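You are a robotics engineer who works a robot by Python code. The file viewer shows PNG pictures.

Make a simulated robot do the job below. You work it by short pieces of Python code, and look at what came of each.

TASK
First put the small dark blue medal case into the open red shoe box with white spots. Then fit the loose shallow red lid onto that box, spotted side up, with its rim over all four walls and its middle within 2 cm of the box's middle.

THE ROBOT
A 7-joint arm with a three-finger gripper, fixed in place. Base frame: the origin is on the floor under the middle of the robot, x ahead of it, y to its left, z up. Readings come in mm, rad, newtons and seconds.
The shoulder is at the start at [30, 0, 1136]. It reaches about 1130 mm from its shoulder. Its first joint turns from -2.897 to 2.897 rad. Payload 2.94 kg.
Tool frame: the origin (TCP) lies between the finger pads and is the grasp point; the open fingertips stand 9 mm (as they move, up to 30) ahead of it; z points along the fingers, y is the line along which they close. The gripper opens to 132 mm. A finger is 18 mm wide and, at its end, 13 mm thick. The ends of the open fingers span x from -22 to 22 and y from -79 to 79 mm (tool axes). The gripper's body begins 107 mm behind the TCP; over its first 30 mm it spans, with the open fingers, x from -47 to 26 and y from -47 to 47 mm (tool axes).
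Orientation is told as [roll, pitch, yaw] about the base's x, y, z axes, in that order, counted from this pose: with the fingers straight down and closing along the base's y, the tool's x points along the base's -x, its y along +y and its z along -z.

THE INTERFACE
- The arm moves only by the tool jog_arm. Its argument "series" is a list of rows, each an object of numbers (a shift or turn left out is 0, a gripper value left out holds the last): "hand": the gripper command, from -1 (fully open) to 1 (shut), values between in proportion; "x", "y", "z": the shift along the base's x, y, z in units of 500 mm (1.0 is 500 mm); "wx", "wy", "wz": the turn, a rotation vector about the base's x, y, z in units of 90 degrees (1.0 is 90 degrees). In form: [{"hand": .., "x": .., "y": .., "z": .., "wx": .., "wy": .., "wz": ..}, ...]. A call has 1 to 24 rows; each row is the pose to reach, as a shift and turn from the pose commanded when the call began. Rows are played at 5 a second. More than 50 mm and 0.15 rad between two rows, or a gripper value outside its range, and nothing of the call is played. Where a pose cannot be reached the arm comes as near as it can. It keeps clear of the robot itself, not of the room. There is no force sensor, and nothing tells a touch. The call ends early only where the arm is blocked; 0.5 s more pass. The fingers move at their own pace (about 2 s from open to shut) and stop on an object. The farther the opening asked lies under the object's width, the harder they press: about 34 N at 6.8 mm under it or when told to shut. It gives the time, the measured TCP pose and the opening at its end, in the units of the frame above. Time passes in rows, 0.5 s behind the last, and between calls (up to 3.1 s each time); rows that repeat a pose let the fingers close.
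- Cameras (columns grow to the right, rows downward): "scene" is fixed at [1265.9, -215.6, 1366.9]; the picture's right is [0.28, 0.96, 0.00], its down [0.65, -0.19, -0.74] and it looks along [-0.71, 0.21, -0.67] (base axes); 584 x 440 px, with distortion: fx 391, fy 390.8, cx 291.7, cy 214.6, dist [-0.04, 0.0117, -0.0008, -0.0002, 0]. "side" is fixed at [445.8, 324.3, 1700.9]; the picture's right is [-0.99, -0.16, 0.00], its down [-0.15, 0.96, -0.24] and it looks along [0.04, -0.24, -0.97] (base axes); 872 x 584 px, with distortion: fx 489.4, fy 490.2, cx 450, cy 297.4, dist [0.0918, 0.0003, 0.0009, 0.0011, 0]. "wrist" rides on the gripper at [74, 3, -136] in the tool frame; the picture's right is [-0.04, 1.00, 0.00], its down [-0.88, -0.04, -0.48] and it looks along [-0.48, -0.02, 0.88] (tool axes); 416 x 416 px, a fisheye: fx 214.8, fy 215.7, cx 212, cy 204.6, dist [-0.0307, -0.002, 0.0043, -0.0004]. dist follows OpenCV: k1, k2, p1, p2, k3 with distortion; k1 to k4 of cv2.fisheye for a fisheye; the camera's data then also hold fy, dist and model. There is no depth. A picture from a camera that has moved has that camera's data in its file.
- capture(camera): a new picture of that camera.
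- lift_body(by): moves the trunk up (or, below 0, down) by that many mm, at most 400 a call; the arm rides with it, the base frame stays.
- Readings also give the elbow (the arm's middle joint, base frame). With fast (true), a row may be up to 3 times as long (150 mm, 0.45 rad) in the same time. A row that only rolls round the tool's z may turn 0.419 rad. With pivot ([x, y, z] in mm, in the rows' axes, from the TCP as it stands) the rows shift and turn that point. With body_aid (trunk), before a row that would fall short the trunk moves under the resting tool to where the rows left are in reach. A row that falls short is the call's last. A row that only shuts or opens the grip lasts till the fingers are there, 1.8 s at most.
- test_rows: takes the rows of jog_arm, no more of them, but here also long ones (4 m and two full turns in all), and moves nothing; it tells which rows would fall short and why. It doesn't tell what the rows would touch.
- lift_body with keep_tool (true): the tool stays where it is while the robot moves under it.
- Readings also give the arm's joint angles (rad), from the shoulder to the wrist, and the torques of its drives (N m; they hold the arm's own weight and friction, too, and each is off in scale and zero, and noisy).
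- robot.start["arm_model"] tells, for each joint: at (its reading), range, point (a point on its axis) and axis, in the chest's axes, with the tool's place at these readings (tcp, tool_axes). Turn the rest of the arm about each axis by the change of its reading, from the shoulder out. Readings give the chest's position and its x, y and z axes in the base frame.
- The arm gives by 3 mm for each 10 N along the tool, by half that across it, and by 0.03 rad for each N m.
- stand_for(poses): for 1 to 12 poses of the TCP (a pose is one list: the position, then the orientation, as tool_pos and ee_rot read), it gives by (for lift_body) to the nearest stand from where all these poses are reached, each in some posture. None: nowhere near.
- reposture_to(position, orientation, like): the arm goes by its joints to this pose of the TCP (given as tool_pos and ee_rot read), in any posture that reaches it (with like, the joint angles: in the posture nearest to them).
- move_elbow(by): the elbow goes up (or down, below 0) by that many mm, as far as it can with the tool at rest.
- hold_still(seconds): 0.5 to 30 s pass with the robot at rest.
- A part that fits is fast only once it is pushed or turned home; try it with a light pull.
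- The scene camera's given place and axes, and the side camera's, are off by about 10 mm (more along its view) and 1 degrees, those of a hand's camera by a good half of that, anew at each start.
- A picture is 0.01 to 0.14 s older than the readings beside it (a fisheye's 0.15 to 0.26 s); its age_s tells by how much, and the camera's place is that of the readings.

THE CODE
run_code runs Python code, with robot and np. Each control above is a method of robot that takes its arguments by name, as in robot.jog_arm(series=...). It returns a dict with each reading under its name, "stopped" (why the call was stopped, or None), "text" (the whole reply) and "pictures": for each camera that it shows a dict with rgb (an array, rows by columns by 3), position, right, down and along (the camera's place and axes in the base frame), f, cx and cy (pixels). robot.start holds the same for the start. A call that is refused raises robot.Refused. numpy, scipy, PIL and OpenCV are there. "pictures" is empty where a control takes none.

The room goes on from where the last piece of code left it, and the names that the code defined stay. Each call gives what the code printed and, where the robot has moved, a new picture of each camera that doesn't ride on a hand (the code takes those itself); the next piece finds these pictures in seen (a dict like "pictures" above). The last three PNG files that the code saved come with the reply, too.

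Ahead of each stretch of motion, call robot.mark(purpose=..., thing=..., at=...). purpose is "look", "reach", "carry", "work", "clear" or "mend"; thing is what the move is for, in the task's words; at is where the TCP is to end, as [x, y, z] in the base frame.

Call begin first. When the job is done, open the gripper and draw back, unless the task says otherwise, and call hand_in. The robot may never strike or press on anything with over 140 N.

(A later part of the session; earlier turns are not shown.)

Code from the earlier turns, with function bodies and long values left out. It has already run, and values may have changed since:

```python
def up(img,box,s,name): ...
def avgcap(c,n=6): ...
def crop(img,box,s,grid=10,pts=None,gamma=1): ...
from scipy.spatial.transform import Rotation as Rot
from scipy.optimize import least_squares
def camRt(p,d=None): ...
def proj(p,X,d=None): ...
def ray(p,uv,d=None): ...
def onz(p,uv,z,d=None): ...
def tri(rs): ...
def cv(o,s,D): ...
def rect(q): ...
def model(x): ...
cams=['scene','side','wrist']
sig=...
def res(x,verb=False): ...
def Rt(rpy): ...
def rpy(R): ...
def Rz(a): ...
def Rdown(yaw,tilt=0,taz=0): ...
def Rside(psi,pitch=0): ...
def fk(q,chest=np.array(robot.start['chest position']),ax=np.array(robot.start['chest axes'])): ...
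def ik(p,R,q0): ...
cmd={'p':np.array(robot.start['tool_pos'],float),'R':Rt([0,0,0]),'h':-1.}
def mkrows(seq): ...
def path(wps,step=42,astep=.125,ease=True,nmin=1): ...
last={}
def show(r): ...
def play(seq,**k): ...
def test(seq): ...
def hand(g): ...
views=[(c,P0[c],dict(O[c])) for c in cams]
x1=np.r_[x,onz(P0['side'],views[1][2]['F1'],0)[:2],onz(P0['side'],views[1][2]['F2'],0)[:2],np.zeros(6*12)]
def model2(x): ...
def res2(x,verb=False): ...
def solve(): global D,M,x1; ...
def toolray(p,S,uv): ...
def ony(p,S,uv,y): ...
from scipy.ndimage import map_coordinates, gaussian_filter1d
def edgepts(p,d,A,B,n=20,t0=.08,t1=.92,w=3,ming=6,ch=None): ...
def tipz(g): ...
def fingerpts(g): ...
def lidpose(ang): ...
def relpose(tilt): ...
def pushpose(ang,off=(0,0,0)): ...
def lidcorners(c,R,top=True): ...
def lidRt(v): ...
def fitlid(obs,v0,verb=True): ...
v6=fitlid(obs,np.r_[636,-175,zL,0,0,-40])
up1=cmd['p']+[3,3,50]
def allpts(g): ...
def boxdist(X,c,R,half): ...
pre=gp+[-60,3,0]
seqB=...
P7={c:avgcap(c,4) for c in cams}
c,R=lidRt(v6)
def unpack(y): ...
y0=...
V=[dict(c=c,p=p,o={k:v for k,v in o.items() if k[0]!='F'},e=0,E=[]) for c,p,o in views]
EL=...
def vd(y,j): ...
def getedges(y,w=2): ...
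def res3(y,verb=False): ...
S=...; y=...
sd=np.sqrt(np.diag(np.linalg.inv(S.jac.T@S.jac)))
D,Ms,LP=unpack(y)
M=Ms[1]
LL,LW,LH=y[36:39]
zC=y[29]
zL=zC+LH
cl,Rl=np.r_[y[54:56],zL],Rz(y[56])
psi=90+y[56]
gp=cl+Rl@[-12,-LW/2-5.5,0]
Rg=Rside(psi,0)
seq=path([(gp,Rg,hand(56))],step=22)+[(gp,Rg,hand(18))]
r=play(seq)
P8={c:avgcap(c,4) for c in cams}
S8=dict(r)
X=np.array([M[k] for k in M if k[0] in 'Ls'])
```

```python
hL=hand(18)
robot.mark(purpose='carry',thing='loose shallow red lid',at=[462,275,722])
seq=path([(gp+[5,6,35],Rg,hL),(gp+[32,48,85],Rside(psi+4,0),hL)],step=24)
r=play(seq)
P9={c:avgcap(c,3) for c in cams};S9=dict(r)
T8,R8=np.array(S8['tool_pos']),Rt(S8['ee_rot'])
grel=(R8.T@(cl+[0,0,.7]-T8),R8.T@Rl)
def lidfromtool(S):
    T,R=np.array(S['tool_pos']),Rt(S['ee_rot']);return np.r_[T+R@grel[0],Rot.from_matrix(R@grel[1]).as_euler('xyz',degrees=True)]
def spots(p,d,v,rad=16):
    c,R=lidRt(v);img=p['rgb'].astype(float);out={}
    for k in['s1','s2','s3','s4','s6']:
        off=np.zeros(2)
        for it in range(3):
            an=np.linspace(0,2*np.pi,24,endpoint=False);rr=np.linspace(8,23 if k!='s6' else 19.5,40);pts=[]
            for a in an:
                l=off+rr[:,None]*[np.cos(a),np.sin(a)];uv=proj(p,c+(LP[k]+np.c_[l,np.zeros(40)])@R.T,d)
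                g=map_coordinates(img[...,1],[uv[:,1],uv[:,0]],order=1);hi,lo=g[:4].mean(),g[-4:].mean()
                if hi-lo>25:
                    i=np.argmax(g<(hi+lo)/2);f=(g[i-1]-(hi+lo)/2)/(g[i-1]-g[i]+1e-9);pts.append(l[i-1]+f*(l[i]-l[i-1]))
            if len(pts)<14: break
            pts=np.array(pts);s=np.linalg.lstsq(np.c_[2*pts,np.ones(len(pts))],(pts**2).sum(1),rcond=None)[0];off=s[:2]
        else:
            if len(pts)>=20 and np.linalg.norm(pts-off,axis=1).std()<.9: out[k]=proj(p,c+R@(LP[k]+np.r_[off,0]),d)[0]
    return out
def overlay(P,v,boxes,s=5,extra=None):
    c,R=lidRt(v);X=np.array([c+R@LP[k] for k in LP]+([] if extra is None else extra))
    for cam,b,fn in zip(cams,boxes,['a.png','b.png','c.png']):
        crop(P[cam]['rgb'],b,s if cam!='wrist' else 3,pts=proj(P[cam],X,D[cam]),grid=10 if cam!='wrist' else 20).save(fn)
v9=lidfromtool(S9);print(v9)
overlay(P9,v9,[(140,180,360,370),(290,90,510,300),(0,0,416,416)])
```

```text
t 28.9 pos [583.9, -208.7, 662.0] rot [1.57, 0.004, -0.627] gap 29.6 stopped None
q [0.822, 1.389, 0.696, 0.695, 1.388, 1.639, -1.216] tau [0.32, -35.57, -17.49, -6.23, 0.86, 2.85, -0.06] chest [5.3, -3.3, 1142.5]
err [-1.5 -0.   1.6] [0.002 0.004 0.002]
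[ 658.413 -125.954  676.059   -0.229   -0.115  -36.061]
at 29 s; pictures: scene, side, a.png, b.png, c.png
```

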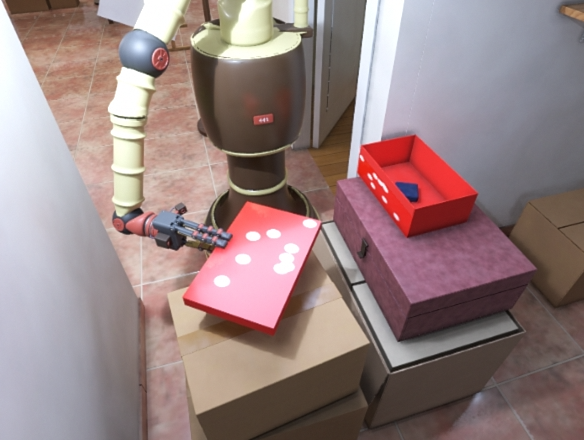

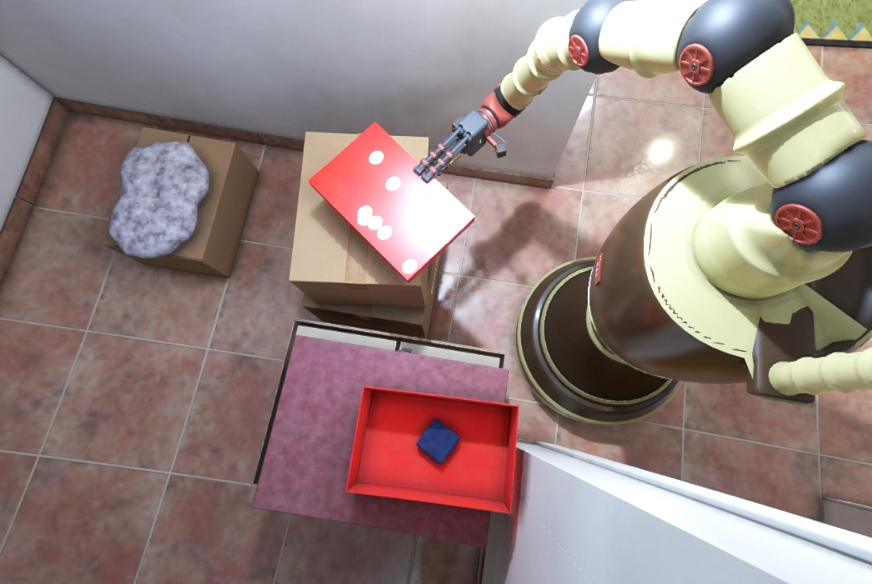

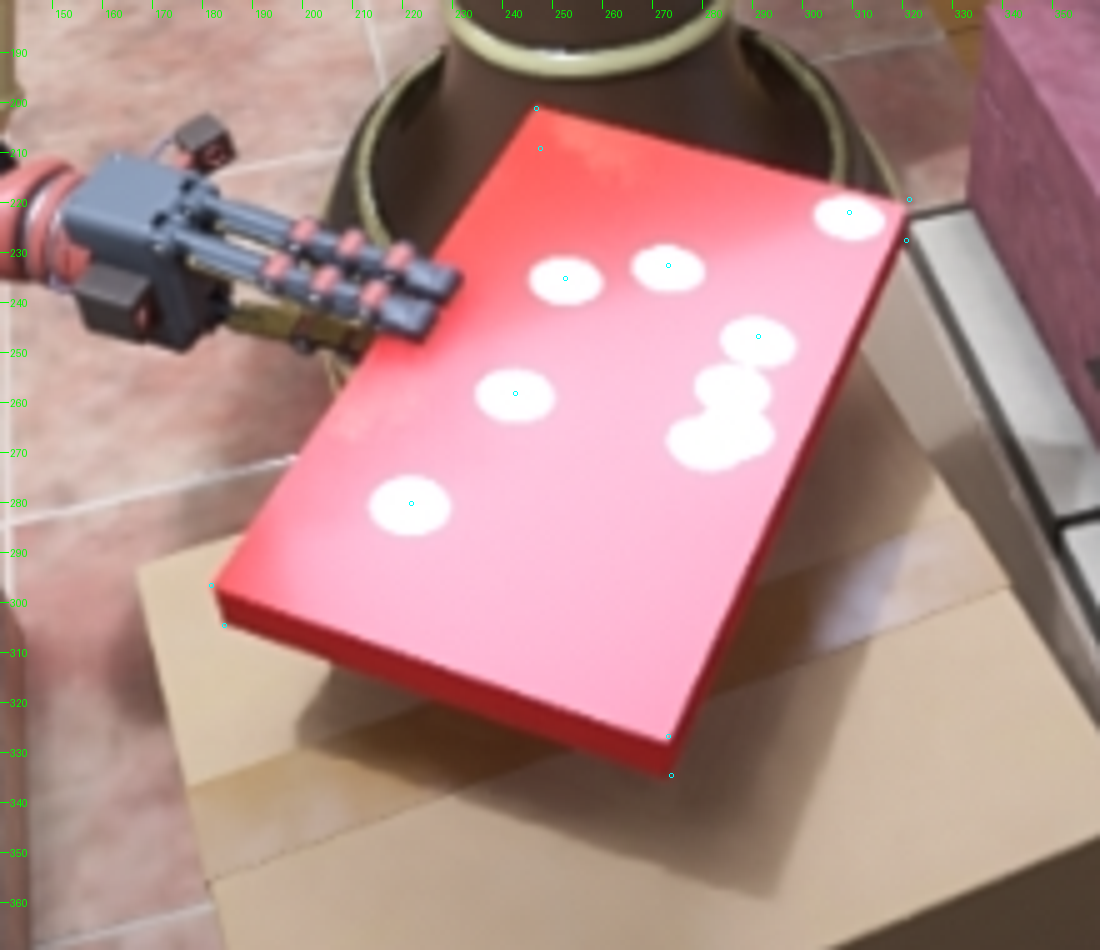

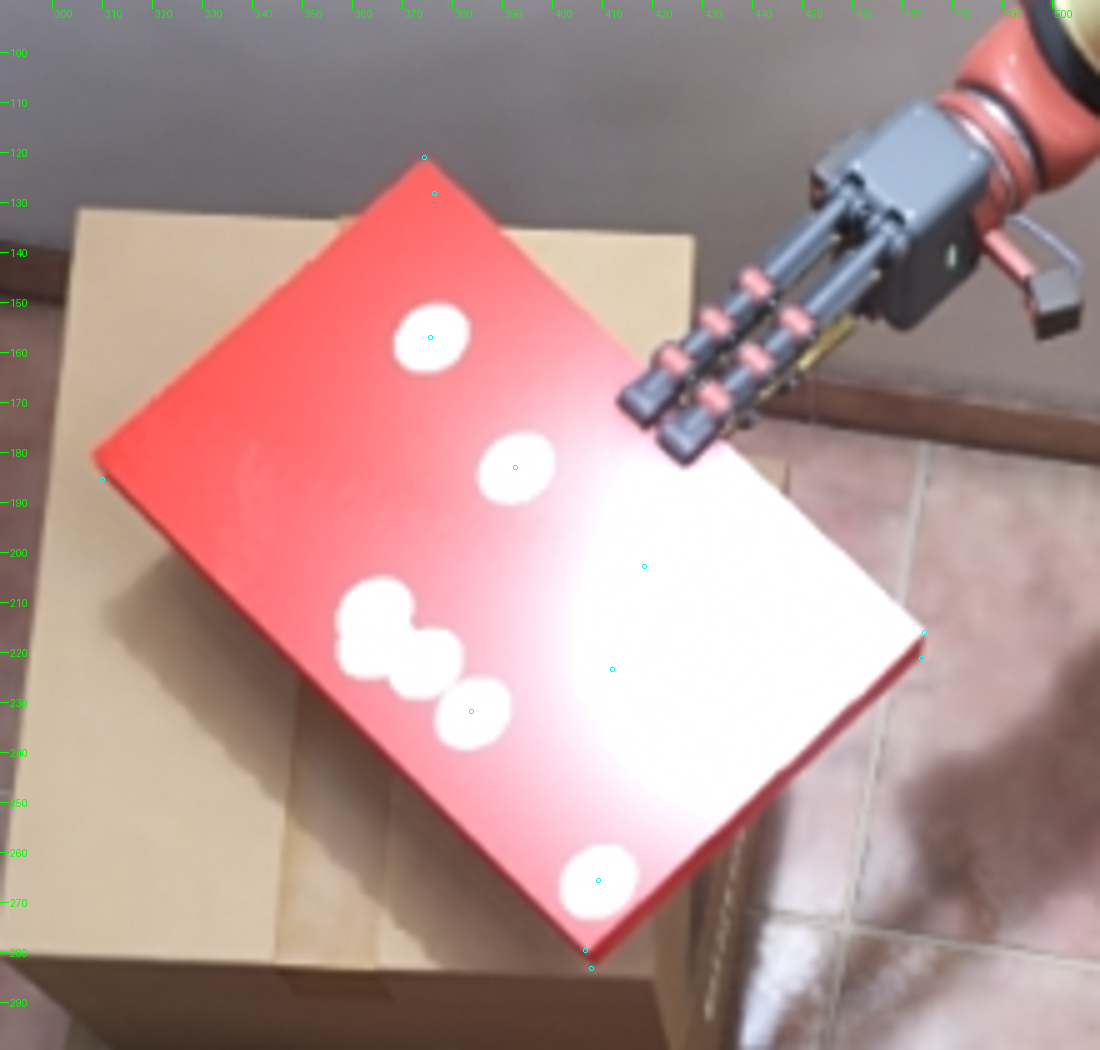

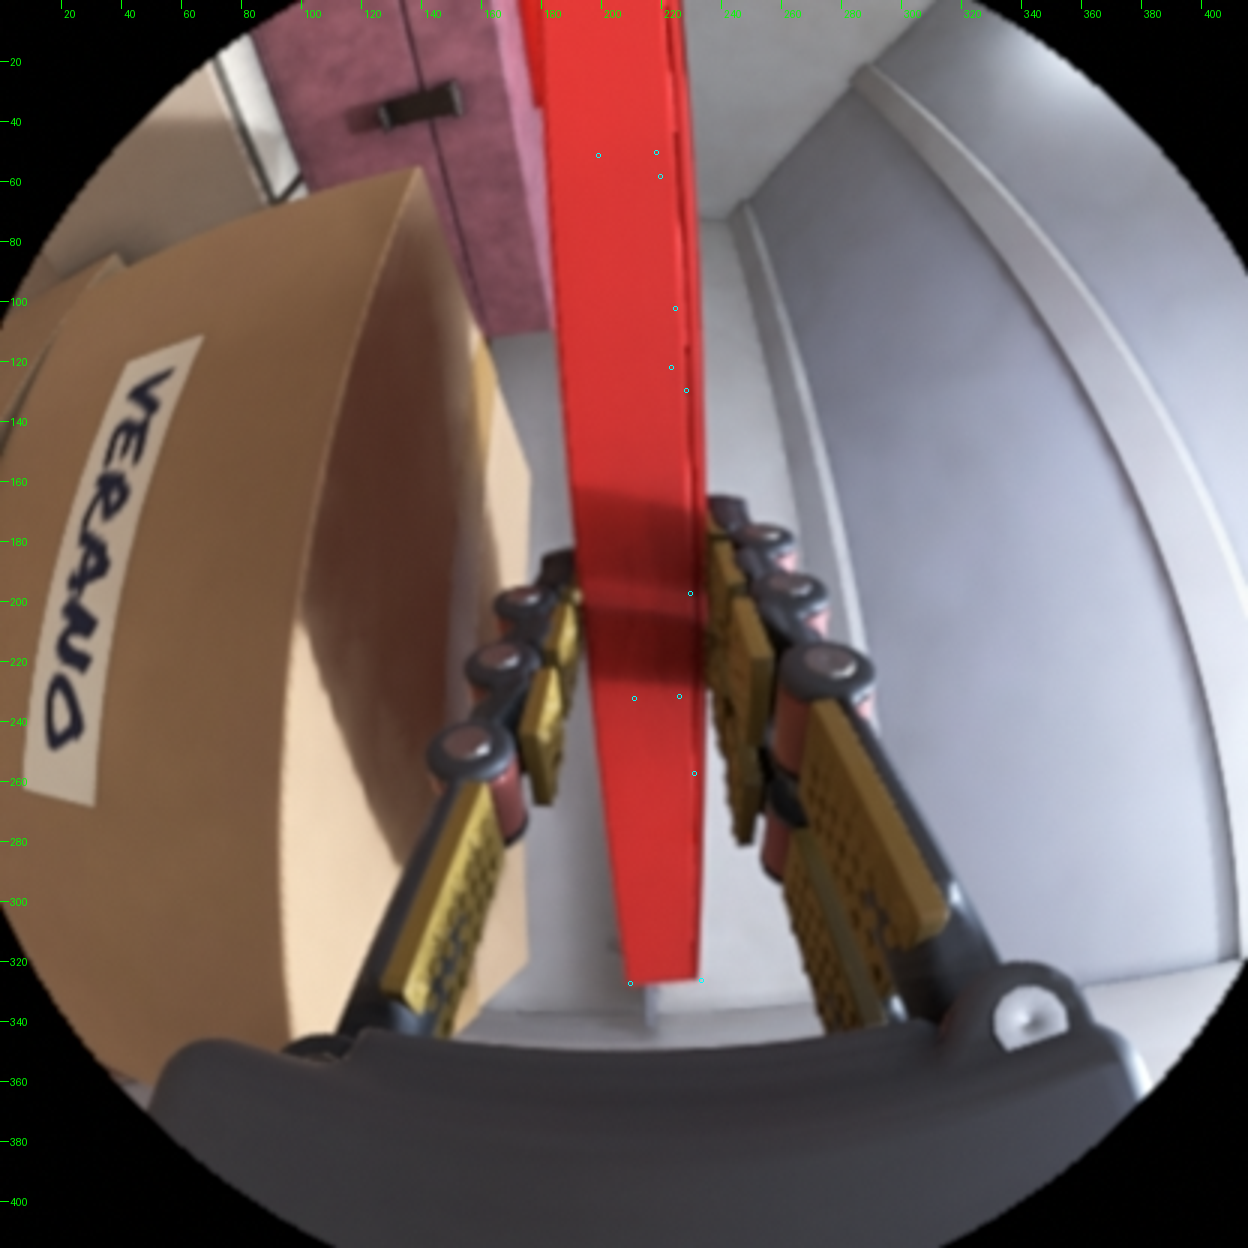

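```python
def autofit(P,v,EE,verb=True,w0=3):
    v=v.copy()
    for it in range(3):
        c,R=lidRt(v);E=[];SP={}
        for cam in EE:
            if cam!='wrist': SP[cam]=spots(P[cam],D[cam],v)
            for e in EE[cam]:
                t0,t1=(e[2],e[3]) if len(e)>2 else(.08,.92)
                pts=edgepts(P[cam],D[cam],c+R@LP[e[0]],c+R@LP[e[1]],n=14,t0=t0,t1=t1,w=[w0,1.8,1.3][it])
                if len(pts)>=4: E.append((cam,e[0],e[1],np.array([a[0] for a in pts]),np.array([a[1] for a in pts]),np.array([a[2] for a in pts])))
        def f(v,pr=False):
            c,R=lidRt(v);r=[]
            for cam,a,b,t,uv,nn in E:
                e=((proj(P[cam],c+(LP[a]+t[:,None]*(LP[b]-LP[a]))@R.T,D[cam])-uv)*nn).sum(1);r.append(e/(.6 if cam!='wrist' else 2))
                if pr: print('  ',cam,a,b,len(e),np.median(e).round(2),e.std().round(2))
            for cam in SP:
                for k,uv in SP[cam].items():
                    e=proj(P[cam],c+R@LP[k],D[cam])[0]-uv;r.append(e/.2)
                    if pr: print('  ',cam,k,e.round(2))
            return np.concatenate(r)
        v=least_squares(f,v,loss='soft_l1').x
    if verb: f(v,True)
    print('lid',v.round(2));return v
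def inhand(v,S):
    c,R=lidRt(v);T,Rr=np.array(S['tool_pos']),Rt(S['ee_rot']);g=(Rr.T@(c-T),Rr.T@R)
    print('in hand',g[0].round(1),'turn since grasp',np.degrees(Rot.from_matrix(g[1]@(R8.T@Rl).T).as_rotvec()).round(2));return g
v9=autofit(P9,v9,{'scene':[('L1','L2'),('L1','L4',.55,.95),('L3b','L4b'),('L2b','L3b'),('L3','L4'),('L2','L3')],'side':[('L1','L4',.6,.95),('L3','L4'),('L1b','L2b'),('L2b','L3b')],'wrist':[('L1','L4',.65,.95),('L1b','L4b',.15,.4),('L4','L4b',.2,.8)]})
grel=inhand(v9,S9)
cB=np.r_[y[18:20],y[23]];RB=Rz(np.degrees(y[20]));BL,BW=y[21:23];TW=2.5
def lidtarget(th,zfar,gapfar,dx=0):
    """far rim's inner bottom edge gapfar outside the far wall and zfar above the walls' top"""
    R=RB@Rot.from_euler('x',-th,degrees=True).as_matrix()
    return cB+RB@[dx,BW/2+gapfar,zfar]-R@[0,LW/2-TW,-LH],R
def toolfor(c,R):
    Rr=R@grel[1].T;return c-Rr@grel[0],Rr
hov=toolfor(*lidtarget(12.5,14,5));print(hov[0],rpy(hov[1]))
Rx=lambda a:Rot.from_euler('x',a,degrees=True).as_matrix()
seqC=path([toolfor(np.array([635,20,760]),Rz(-22))+(hL,),toolfor(np.array([525,275,785]),Rz(-4)@Rx(-4))+(hL,),toolfor(*lidtarget(11.5,28,-4,2))+(hL,),hov+(hL,)],step=33,astep=.08)
print(len(seqC));_=test(seqC)
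q=np.array(last['joint angles'])
for p,R,h in seqC:
    q,e=ik(p,R,q);X=p+R@grel[0]+np.array([LP['L%db'%i] for i in range(1,5)])@(R@grel[1]).T
    print(p.round(),q.round(2),round(e,1),'far rim y,z',X[1:3,1].max().round(),X[:,2].min().round(),'min r',np.hypot(X[:,0],X[:,1]).min().round())
```

```text
scene L1 L2 14 0.18 0.1
   scene L1 L4 13 -0.2 0.14
   scene L3b L4b 14 -0.2 0.12
   scene L3 L4 14 0.11 0.04
   scene L2 L3 14 0.23 0.09
   side L1 L4 13 0.16 0.18
   side L3 L4 14 -0.15 0.32
   side L1b L2b 14 -0.36 0.35
   side L2b L3b 7 -1.3 0.5
   wrist L1 L4 14 -0.06 0.04
   wrist L1b L4b 14 -0.64 0.13
   wrist L4 L4b 14 -0.76 0.18
   scene s1 [0.1  0.03]
   scene s3 [-0.05 -0.02]
   scene s6 [-0.13 -0.04]
   side s6 [0.05 0.08]
lid [ 657.82 -126.32  673.18   -1.41    0.09  -36.22]
in hand [-11.5  11.3 110.1] turn since grasp [ 1.17 -0.17  0.21]
[461.906 287.576 765.372] [1.376 0.003 0.045]
18
every row is in reach
[ 585. -195.  672.] [ 0.8   1.35  0.71  0.72  1.39  1.64 -1.22] 0.0 far rim y,z 69.0 651.0 min r 473.0
[ 585. -171.  693.] [ 0.77  1.27  0.75  0.78  1.37  1.65 -1.23] 0.0 far rim y,z 93.0 674.0 min r 465.0
[ 585. -145.  713.] [ 0.73  1.21  0.77  0.83  1.36  1.65 -1.25] 0.0 far rim y,z 118.0 694.0 min r 457.0
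[ 585. -117.  730.] [ 0.69  1.15  0.8   0.87  1.35  1.66 -1.26] 0.0 far rim y,z 144.0 713.0 min r 450.0
[584. -88. 743.] [ 0.64  1.11  0.81  0.9   1.35  1.67 -1.26] 0.0 far rim y,z 171.0 727.0 min r 444.0
[582. -56. 751.] [ 0.59  1.07  0.83  0.94  1.35  1.66 -1.28] 0.0 far rim y,z 199.0 734.0 min r 439.0
[576. -25. 758.] [ 0.54  1.03  0.86  0.98  1.35  1.64 -1.3 ] 0.0 far rim y,z 227.0 738.0 min r 432.0
[568.   6. 764.] [ 0.5   0.98  0.88  1.02  1.35  1.63 -1.32] 0.0 far rim y,z 254.0 742.0 min r 424.0
[557.  36. 769.] [ 0.45  0.94  0.91  1.06  1.35  1.61 -1.35] 0.0 far rim y,z 280.0 745.0 min r 415.0
[546.  66. 773.] [ 0.4   0.91  0.93  1.1   1.36  1.6  -1.37] 0.0 far rim y,z 306.0 747.0 min r 408.0
[533.  96. 776.] [ 0.35  0.87  0.95  1.13  1.37  1.58 -1.39] 0.0 far rim y,z 332.0 749.0 min r 401.0
[521. 126. 778.] [ 0.3   0.85  0.97  1.16  1.39  1.57 -1.41] 0.0 far rim y,z 357.0 749.0 min r 397.0
[510. 156. 779.] [ 0.24  0.83  0.99  1.18  1.41  1.55 -1.42] 0.0 far rim y,z 382.0 748.0 min r 396.0
[498. 187. 779.] [ 0.17  0.8   1.    1.21  1.43  1.52 -1.44] 0.0 far rim y,z 407.0 743.0 min r 397.0
[486. 217. 778.] [ 0.11  0.76  1.02  1.25  1.46  1.48 -1.45] 0.0 far rim y,z 431.0 735.0 min r 400.0
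[475. 247. 778.] [ 0.04  0.73  1.03  1.27  1.5   1.44 -1.46] 0.0 far rim y,z 458.0 727.0 min r 405.0
[464. 278. 776.] [-0.03  0.7   1.03  1.29  1.54  1.4  -1.45] 0.0 far rim y,z 492.0 717.0 min r 413.0
[462. 288. 765.] [-0.05  0.72  1.03  1.29  1.56  1.38 -1.46] 0.0 far rim y,z 501.0 703.0 min r 418.0
at 29 s; pictures: scene, side
```

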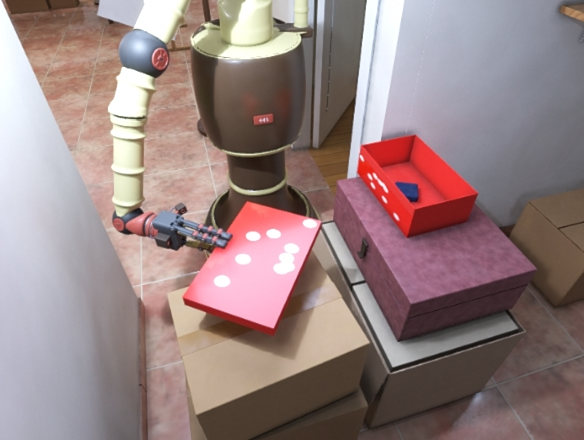

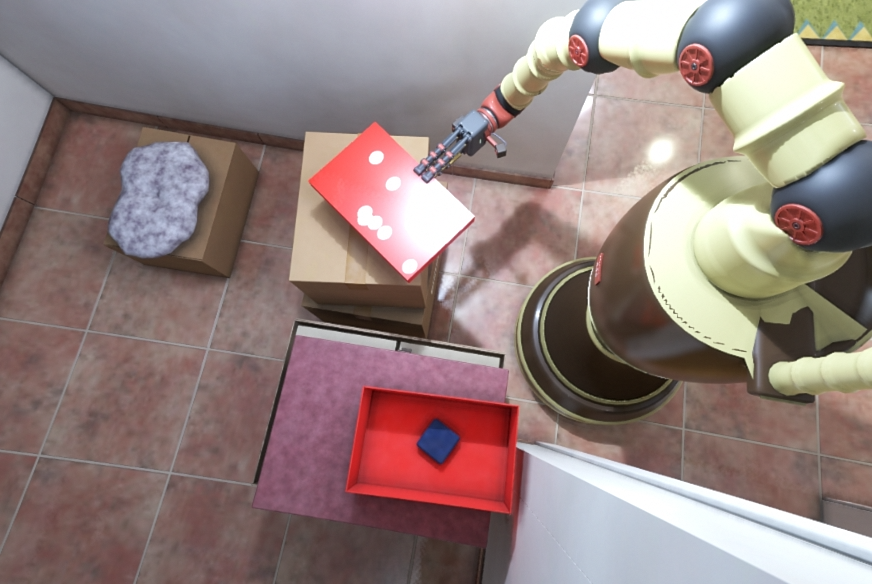

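```python
hov=toolfor(*lidtarget(12.5,16,5))
seqC=path([toolfor(np.array([635,20,760]),Rz(-22))+(hL,),toolfor(np.array([525,275,787]),Rz(-4)@Rx(-4))+(hL,),toolfor(*lidtarget(11.5,31,-4,2))+(hL,),hov+(hL,)],step=33,astep=.08)
r=play(seqC)
P10={c:avgcap(c,5) for c in cams};S10=dict(r)
v10=lidfromtool(S10);print(v10)
BX=[M[k] for k in M if k[0]=='B']
BOXES=[(310,100,510,260),(325,340,545,535),(0,0,416,416)]
overlay(P10,v10,BOXES,6,BX)
```

```text
t 33.6 pos [461.7, 287.7, 769.9] rot [1.375, 0.002, 0.047] gap 29.6 stopped None
q [-0.054, 0.716, 1.042, 1.288, 1.56, 1.377, -1.475] tau [1.86, -28.39, -17.02, -3.12, 0.19, 2.95, 0.26] chest [6.3, 1.2, 1143.0]
err [-0.2  0.1  2.5] [-0.001 -0.001  0.002]
[467.97  398.284 759.563 -12.577  -0.079   2.427]
at 34 s; pictures: scene, side, a.png, b.png, c.png
```

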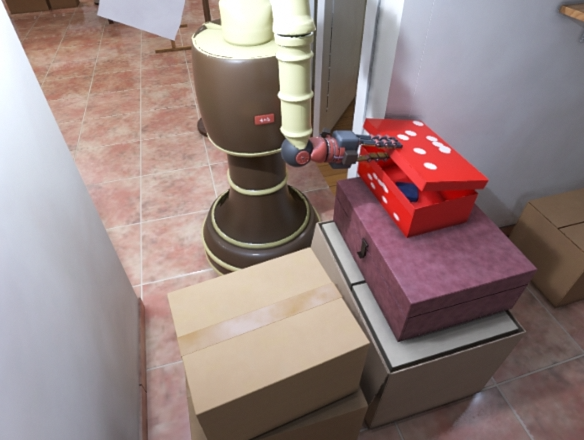

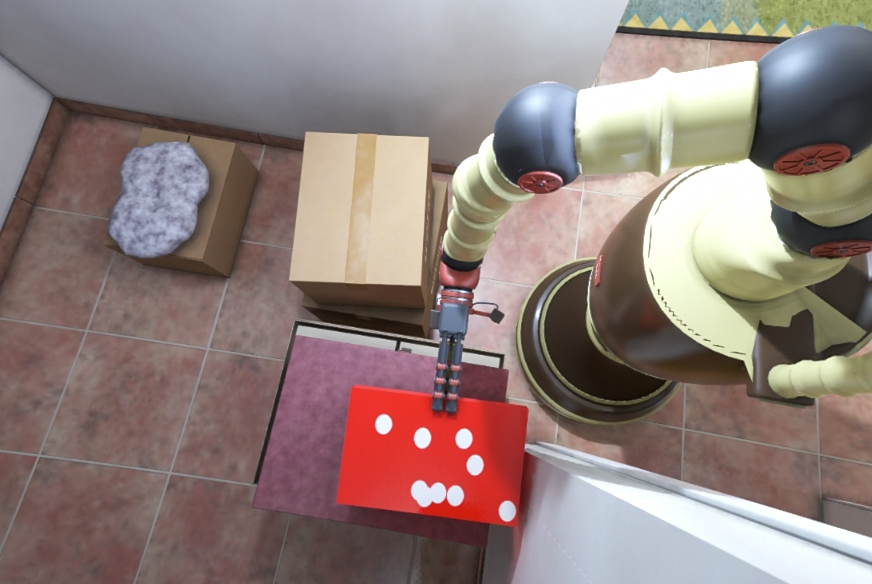

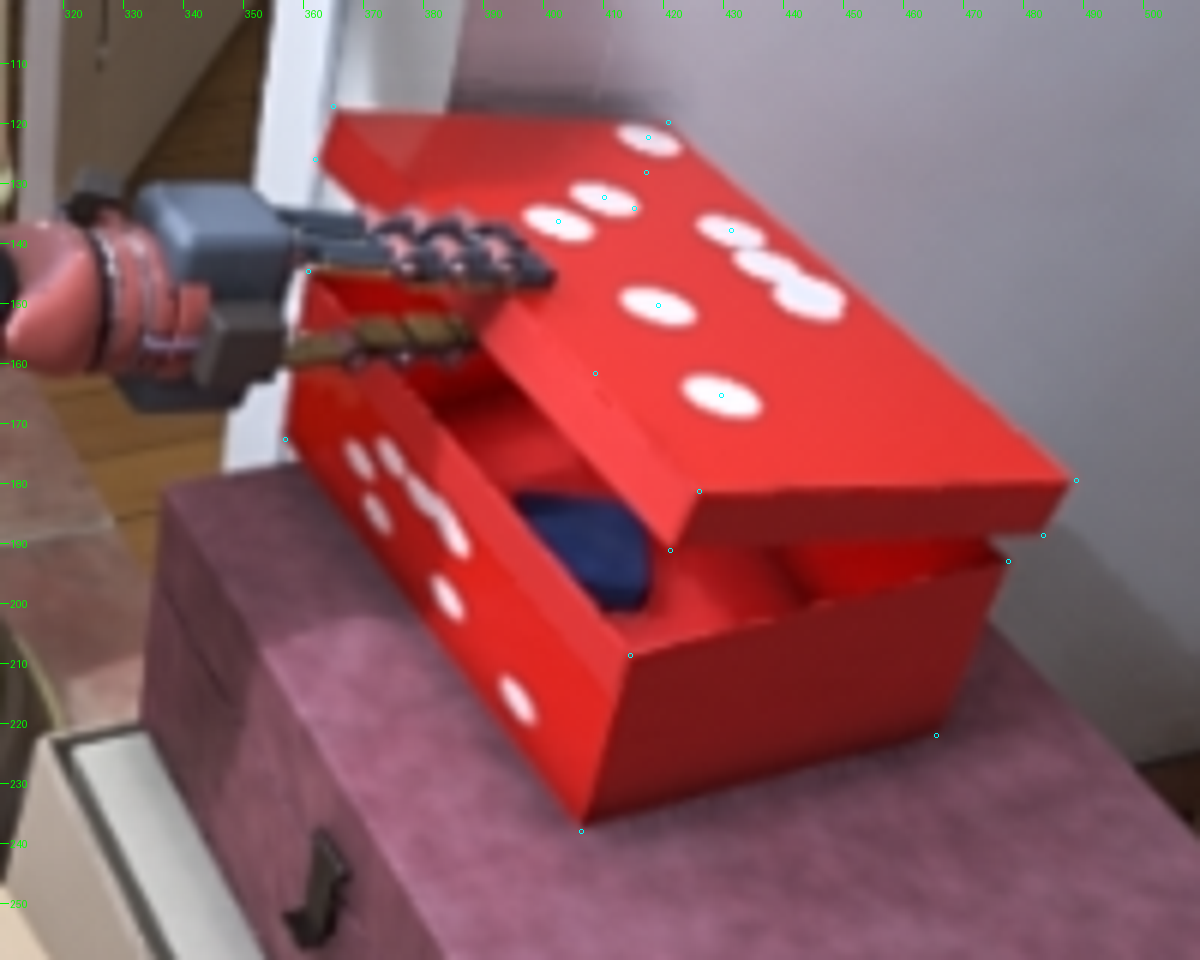

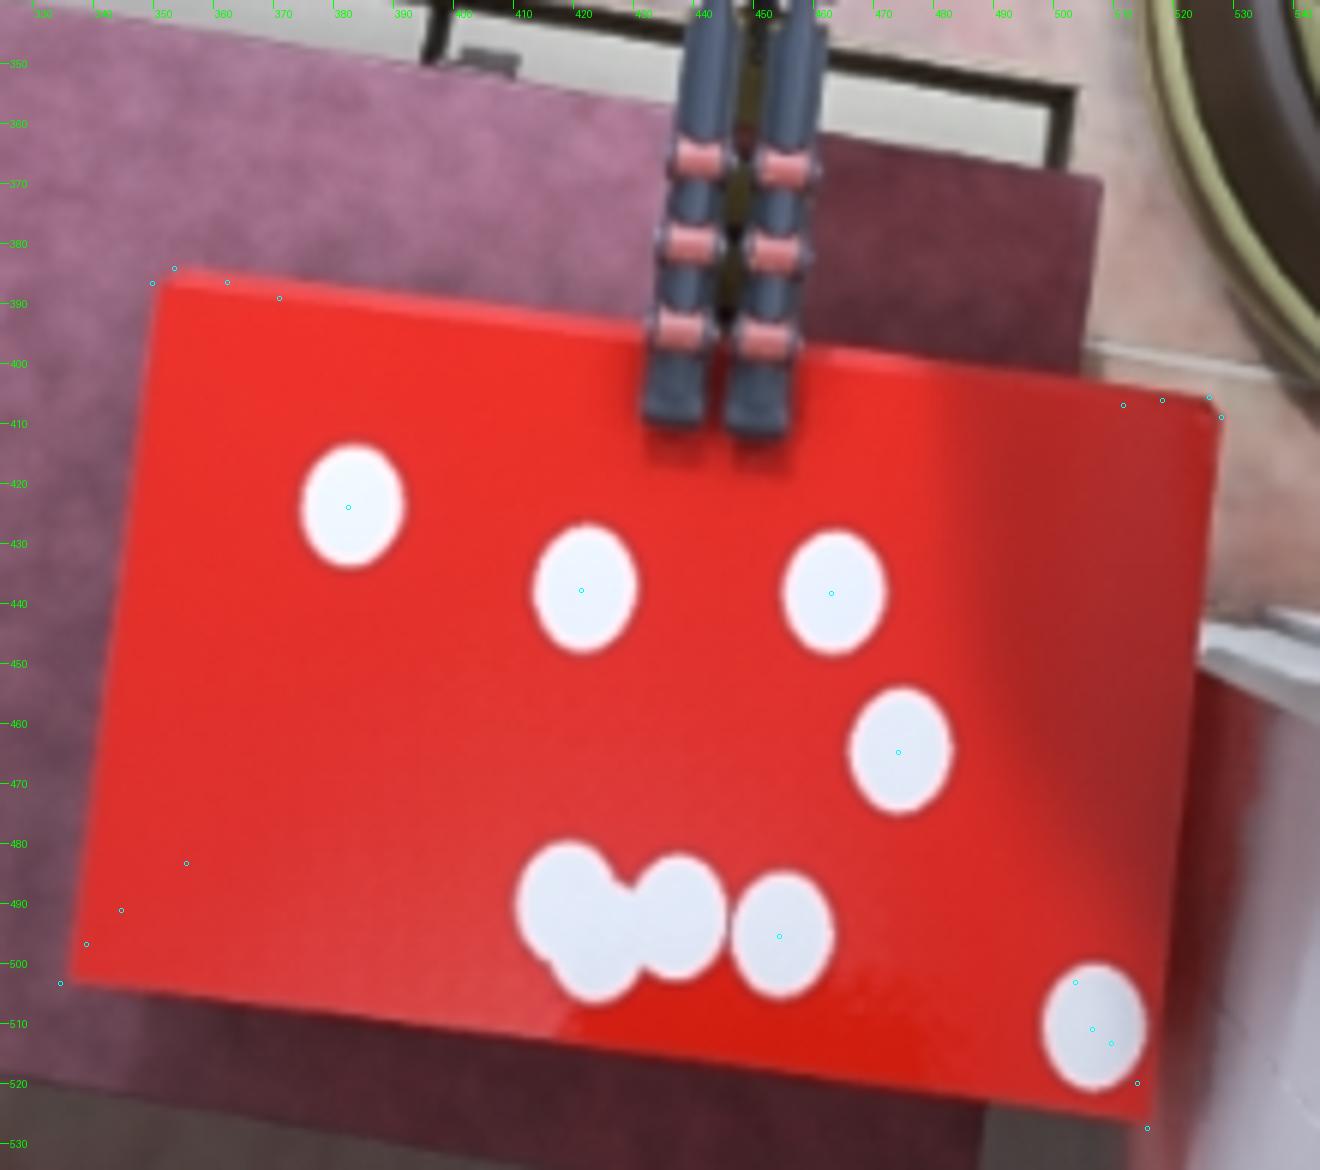

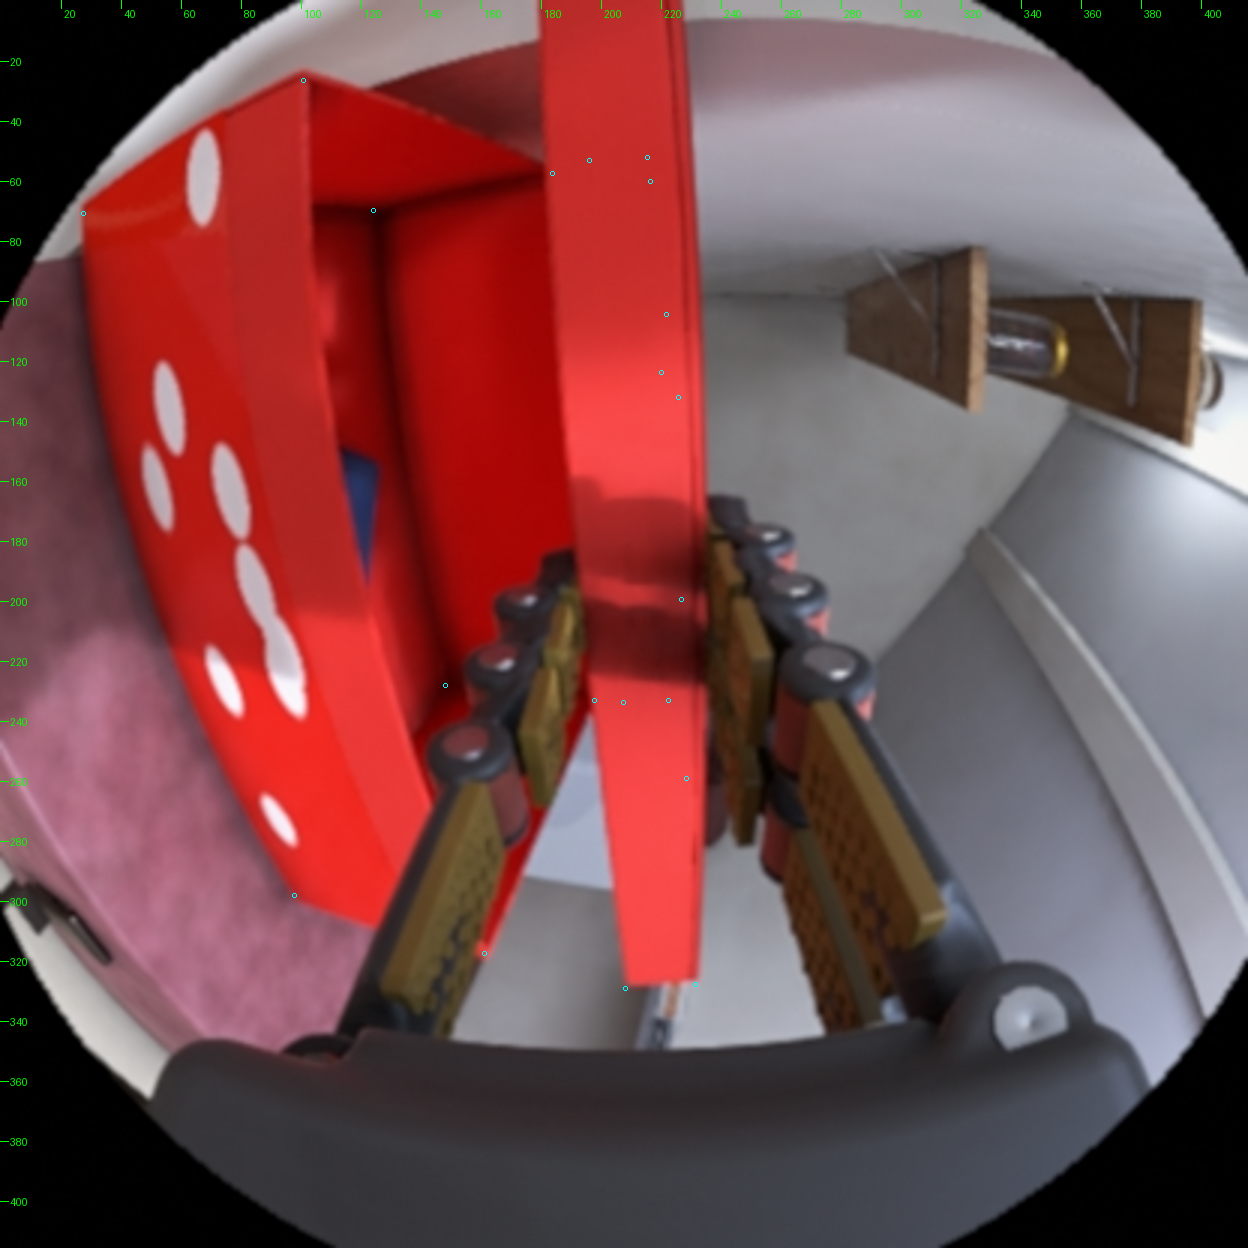

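```python
EE10={'scene':[('L1','L2',.05,.8),('L2','L3',.15,.95),('L3','L4'),('L3b','L4b',.05,.9),('L1b','L4b',.6,.95),('L3','L3b',.2,.8),('L1','L1b',.2,.8)],'side':[('L1','L2',.03,.25),('L1','L2',.45,.95),('L3','L4'),('L2','L3'),('L1b','L4b',.6,.95),('L1b','L4b',.05,.35)]}
v10=autofit(P10,v10,EE10)
g10=inhand(v10,S10)
def report(v):
    c,R=lidRt(v)
    for k,(a,b) in dict(L1=(-1,-1),L2=(-1,1),L3=(1,1),L4=(1,-1)).items():
        p=RB.T@(c+R@[a*(LL/2-TW),b*(LW/2-TW),-LH]-cB);print(k,'inner rim bottom: outside walls by x %.1f y %.1f, above tops %.1f'%(a*p[0]-BL/2,b*p[1]-BW/2,p[2]))
    print('rel angles',Rot.from_matrix(RB.T@R).as_euler('xyz',degrees=True).round(2),'centre',(RB.T@(c-cB)).round(1))
report(v10)
# direct look at each edge in the side camera, in the box's axes
def edgeoff(p,cam,A,B,axis,t0=.08,t1=.92,ch=None,w=2.5):
    pts=edgepts(p,D[cam],A,B,n=20,t0=t0,t1=t1,w=w,ch=ch);out=[]
    for t,uv,nn in pts:
        X=A+t*(B-A);u0=proj(p,X,D[cam])[0];u1=proj(p,X+axis,D[cam])[0];out.append((t,((uv-u0)@nn)/((u1-u0)@nn)))
    out=np.array(out);k=np.polyfit(out[:,0],out[:,1],1);return 'n%d med %.2f ends %.2f %.2f sd %.2f'%(len(out),np.median(out[:,1]),np.polyval(k,t0),np.polyval(k,t1),out[:,1].std())
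c,R=lidRt(v10);Lw={k:c+R@LP[k] for k in LP}
for ch in[None,(0,0,1),(1,-.5,-.5)]:
    print('channel',ch)
    for nm,p,A,B,ax,tt in[('box +x',P9['side'],M['B3'],M['B4'],0,(.08,.92)),('lid +x',P10['side'],Lw['L3'],Lw['L4'],0,(.08,.92)),('box -x',P9['side'],M['B1'],M['B2'],0,(.04,.3)),('lid -x',P10['side'],Lw['L1'],Lw['L2'],0,(.04,.25)),('box +y',P9['side'],M['B2'],M['B3'],1,(.05,.95)),('lid +y',P10['side'],Lw['L2'],Lw['L3'],1,(.05,.95)),('box -y',P9['side'],M['B1'],M['B4'],1,(.1,.95)),('lid -y',P10['side'],Lw['L1b'],Lw['L4b'],1,(.6,.95))]:
        try: print('  ',nm,edgeoff(p,'side',A,B,RB[:,ax],*tt,ch=ch))
        except Exception as e: print('  ',nm,'none')
```

```text
scene L1 L2 14 0.01 0.15
   scene L2 L3 13 0.11 0.07
   scene L3 L4 14 0.06 0.2
   scene L3b L4b 14 -0.13 0.15
   scene L1b L4b 14 0.11 0.09
   scene L3 L3b 14 -0.28 0.02
   scene L1 L1b 14 0.41 0.04
   side L1 L2 14 -0.23 0.09
   side L1 L2 13 0.12 0.15
   side L3 L4 14 -0.39 0.08
   side L2 L3 14 -0.2 0.06
   side L1b L4b 14 -0.16 0.08
   side L1b L4b 14 -0.14 0.12
   scene s1 [-0.34 -0.03]
   scene s2 [-0.22  0.09]
   scene s3 [-0.41 -0.08]
   scene s4 [-0.37 -0.05]
   scene s6 [-0.41 -0.06]
   side s6 [ 0.07 -0.04]
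lid [467.27 397.93 758.42 -12.77  -0.29   2.47]
in hand [-10.8  10.1 110. ] turn since grasp [ 1.37 -0.17 -0.  ]
L1 inner rim bottom: outside walls by x 4.4 y -1.3, above tops 61.4
L2 inner rim bottom: outside walls by x 4.7 y 4.2, above tops 16.0
L3 inner rim bottom: outside walls by x 2.6 y 4.9, above tops 17.6
L4 inner rim bottom: outside walls by x 2.9 y -2.0, above tops 63.0
rel angles [-12.77  -0.29   0.13] centre [-1.1  9.7 68.6]
channel None
   box +x n20 med 0.30 ends 0.84 -0.93 sd 1.00
   lid +x n20 med -0.74 ends -0.59 -0.83 sd 0.19
   box -x n20 med 0.09 ends 0.94 -0.74 sd 0.75
   lid -x n20 med 0.45 ends 0.56 0.28 sd 0.16
   box +y n20 med -0.00 ends -0.26 0.31 sd 0.20
   lid +y n20 med -0.31 ends -0.36 -0.29 sd 0.11
   box -y n20 med 0.53 ends 0.37 0.82 sd 0.23
   lid -y n20 med -0.19 ends -0.20 -0.27 sd 0.15
channel (0, 0, 1)
   box +x n20 med -2.84 ends -3.16 -2.36 sd 0.29
   lid +x n20 med -1.85 ends -2.05 -1.71 sd 0.21
   box -x n20 med 0.16 ends -0.10 0.60 sd 0.34
   lid -x n20 med 0.45 ends 0.56 0.28 sd 0.16
   box +y n20 med -0.10 ends -0.34 0.18 sd 0.19
   lid +y n18 med -1.44 ends -3.09 -0.26 sd 1.22
   box -y n20 med 0.22 ends 0.06 0.46 sd 0.24
   lid -y none
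channel (1, -0.5, -0.5)
   box +x n20 med 0.23 ends 0.08 0.57 sd 0.20
   lid +x n20 med -0.76 ends -0.83 -0.79 sd 0.12
   box -x n20 med -1.39 ends -1.31 -1.47 sd 0.18
   lid -x n20 med 0.37 ends 0.52 0.21 sd 0.15
   box +y n20 med 0.24 ends -0.10 0.55 sd 0.22
   lid +y n20 med -0.32 ends -0.39 -0.22 sd 0.11
   box -y n20 med -3.19 ends -3.44 -2.98 sd 0.20
   lid -y n20 med -0.15 ends -0.12 -0.11 sd 0.14
at 34 s; pictures: none, as the robot has not moved
```

```python
grel=g10
def cmdfor(c,R,S):
    """commanded pose that brings the lid to c,R, keeping the present offset between command and reading"""
    p,Rr=toolfor(c,R);return p+cmd['p']-np.array(S['tool_pos']),Rr@Rt(S['ee_rot']).T@cmd['R']
seq=[cmdfor(*lidtarget(12.7,z,g,.3),S10)+(hL,) for z,g in[(11,4.5),(3,4.3),(-5,4),(-13,3.3),(-19,2.6),(-22,2)]]
print(seq[-1][0])
robot.mark(purpose='carry',thing='loose shallow red lid',at=seq[-1][0].round().tolist())
r=play(seq)
P11={c:avgcap(c,5) for c in cams};S11=dict(r)
v11=autofit(P11,lidfromtool(S11),EE10,verb=False);g11=inhand(v11,S11);report(v11)
overlay(P11,v11,BOXES,6,BX)
```

```text
[463.187 285.008 728.358]
t 35.3 pos [461.1, 284.5, 730.4] rot [1.375, 0.013, 0.048] gap 29.6 stopped None
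q [-0.049, 0.82, 1.035, 1.208, 1.555, 1.377, -1.484] tau [0.87, -29.17, -16.88, -3.8, 0.06, 2.79, 0.08] chest [6.4, 1.3, 1143.0]
err [-2.1 -0.5  2. ] [-0.003  0.004  0.005]
lid [467.31 395.25 720.11 -12.77   0.38   2.49]
in hand [-11.6  11.5 110.2] turn since grasp [ 1.37 -0.2   0.04]
L1 inner rim bottom: outside walls by x 4.5 y 1.5, above tops 24.9
L2 inner rim bottom: outside walls by x 5.4 y 1.5, above tops -20.4
L3 inner rim bottom: outside walls by x 1.9 y 2.3, above tops -22.6
L4 inner rim bottom: outside walls by x 2.7 y 0.6, above tops 22.8
rel angles [-12.77   0.38   0.15] centre [-1.1  7.  30.3]
at 35 s; pictures: scene, side, a.png, b.png, c.png
```

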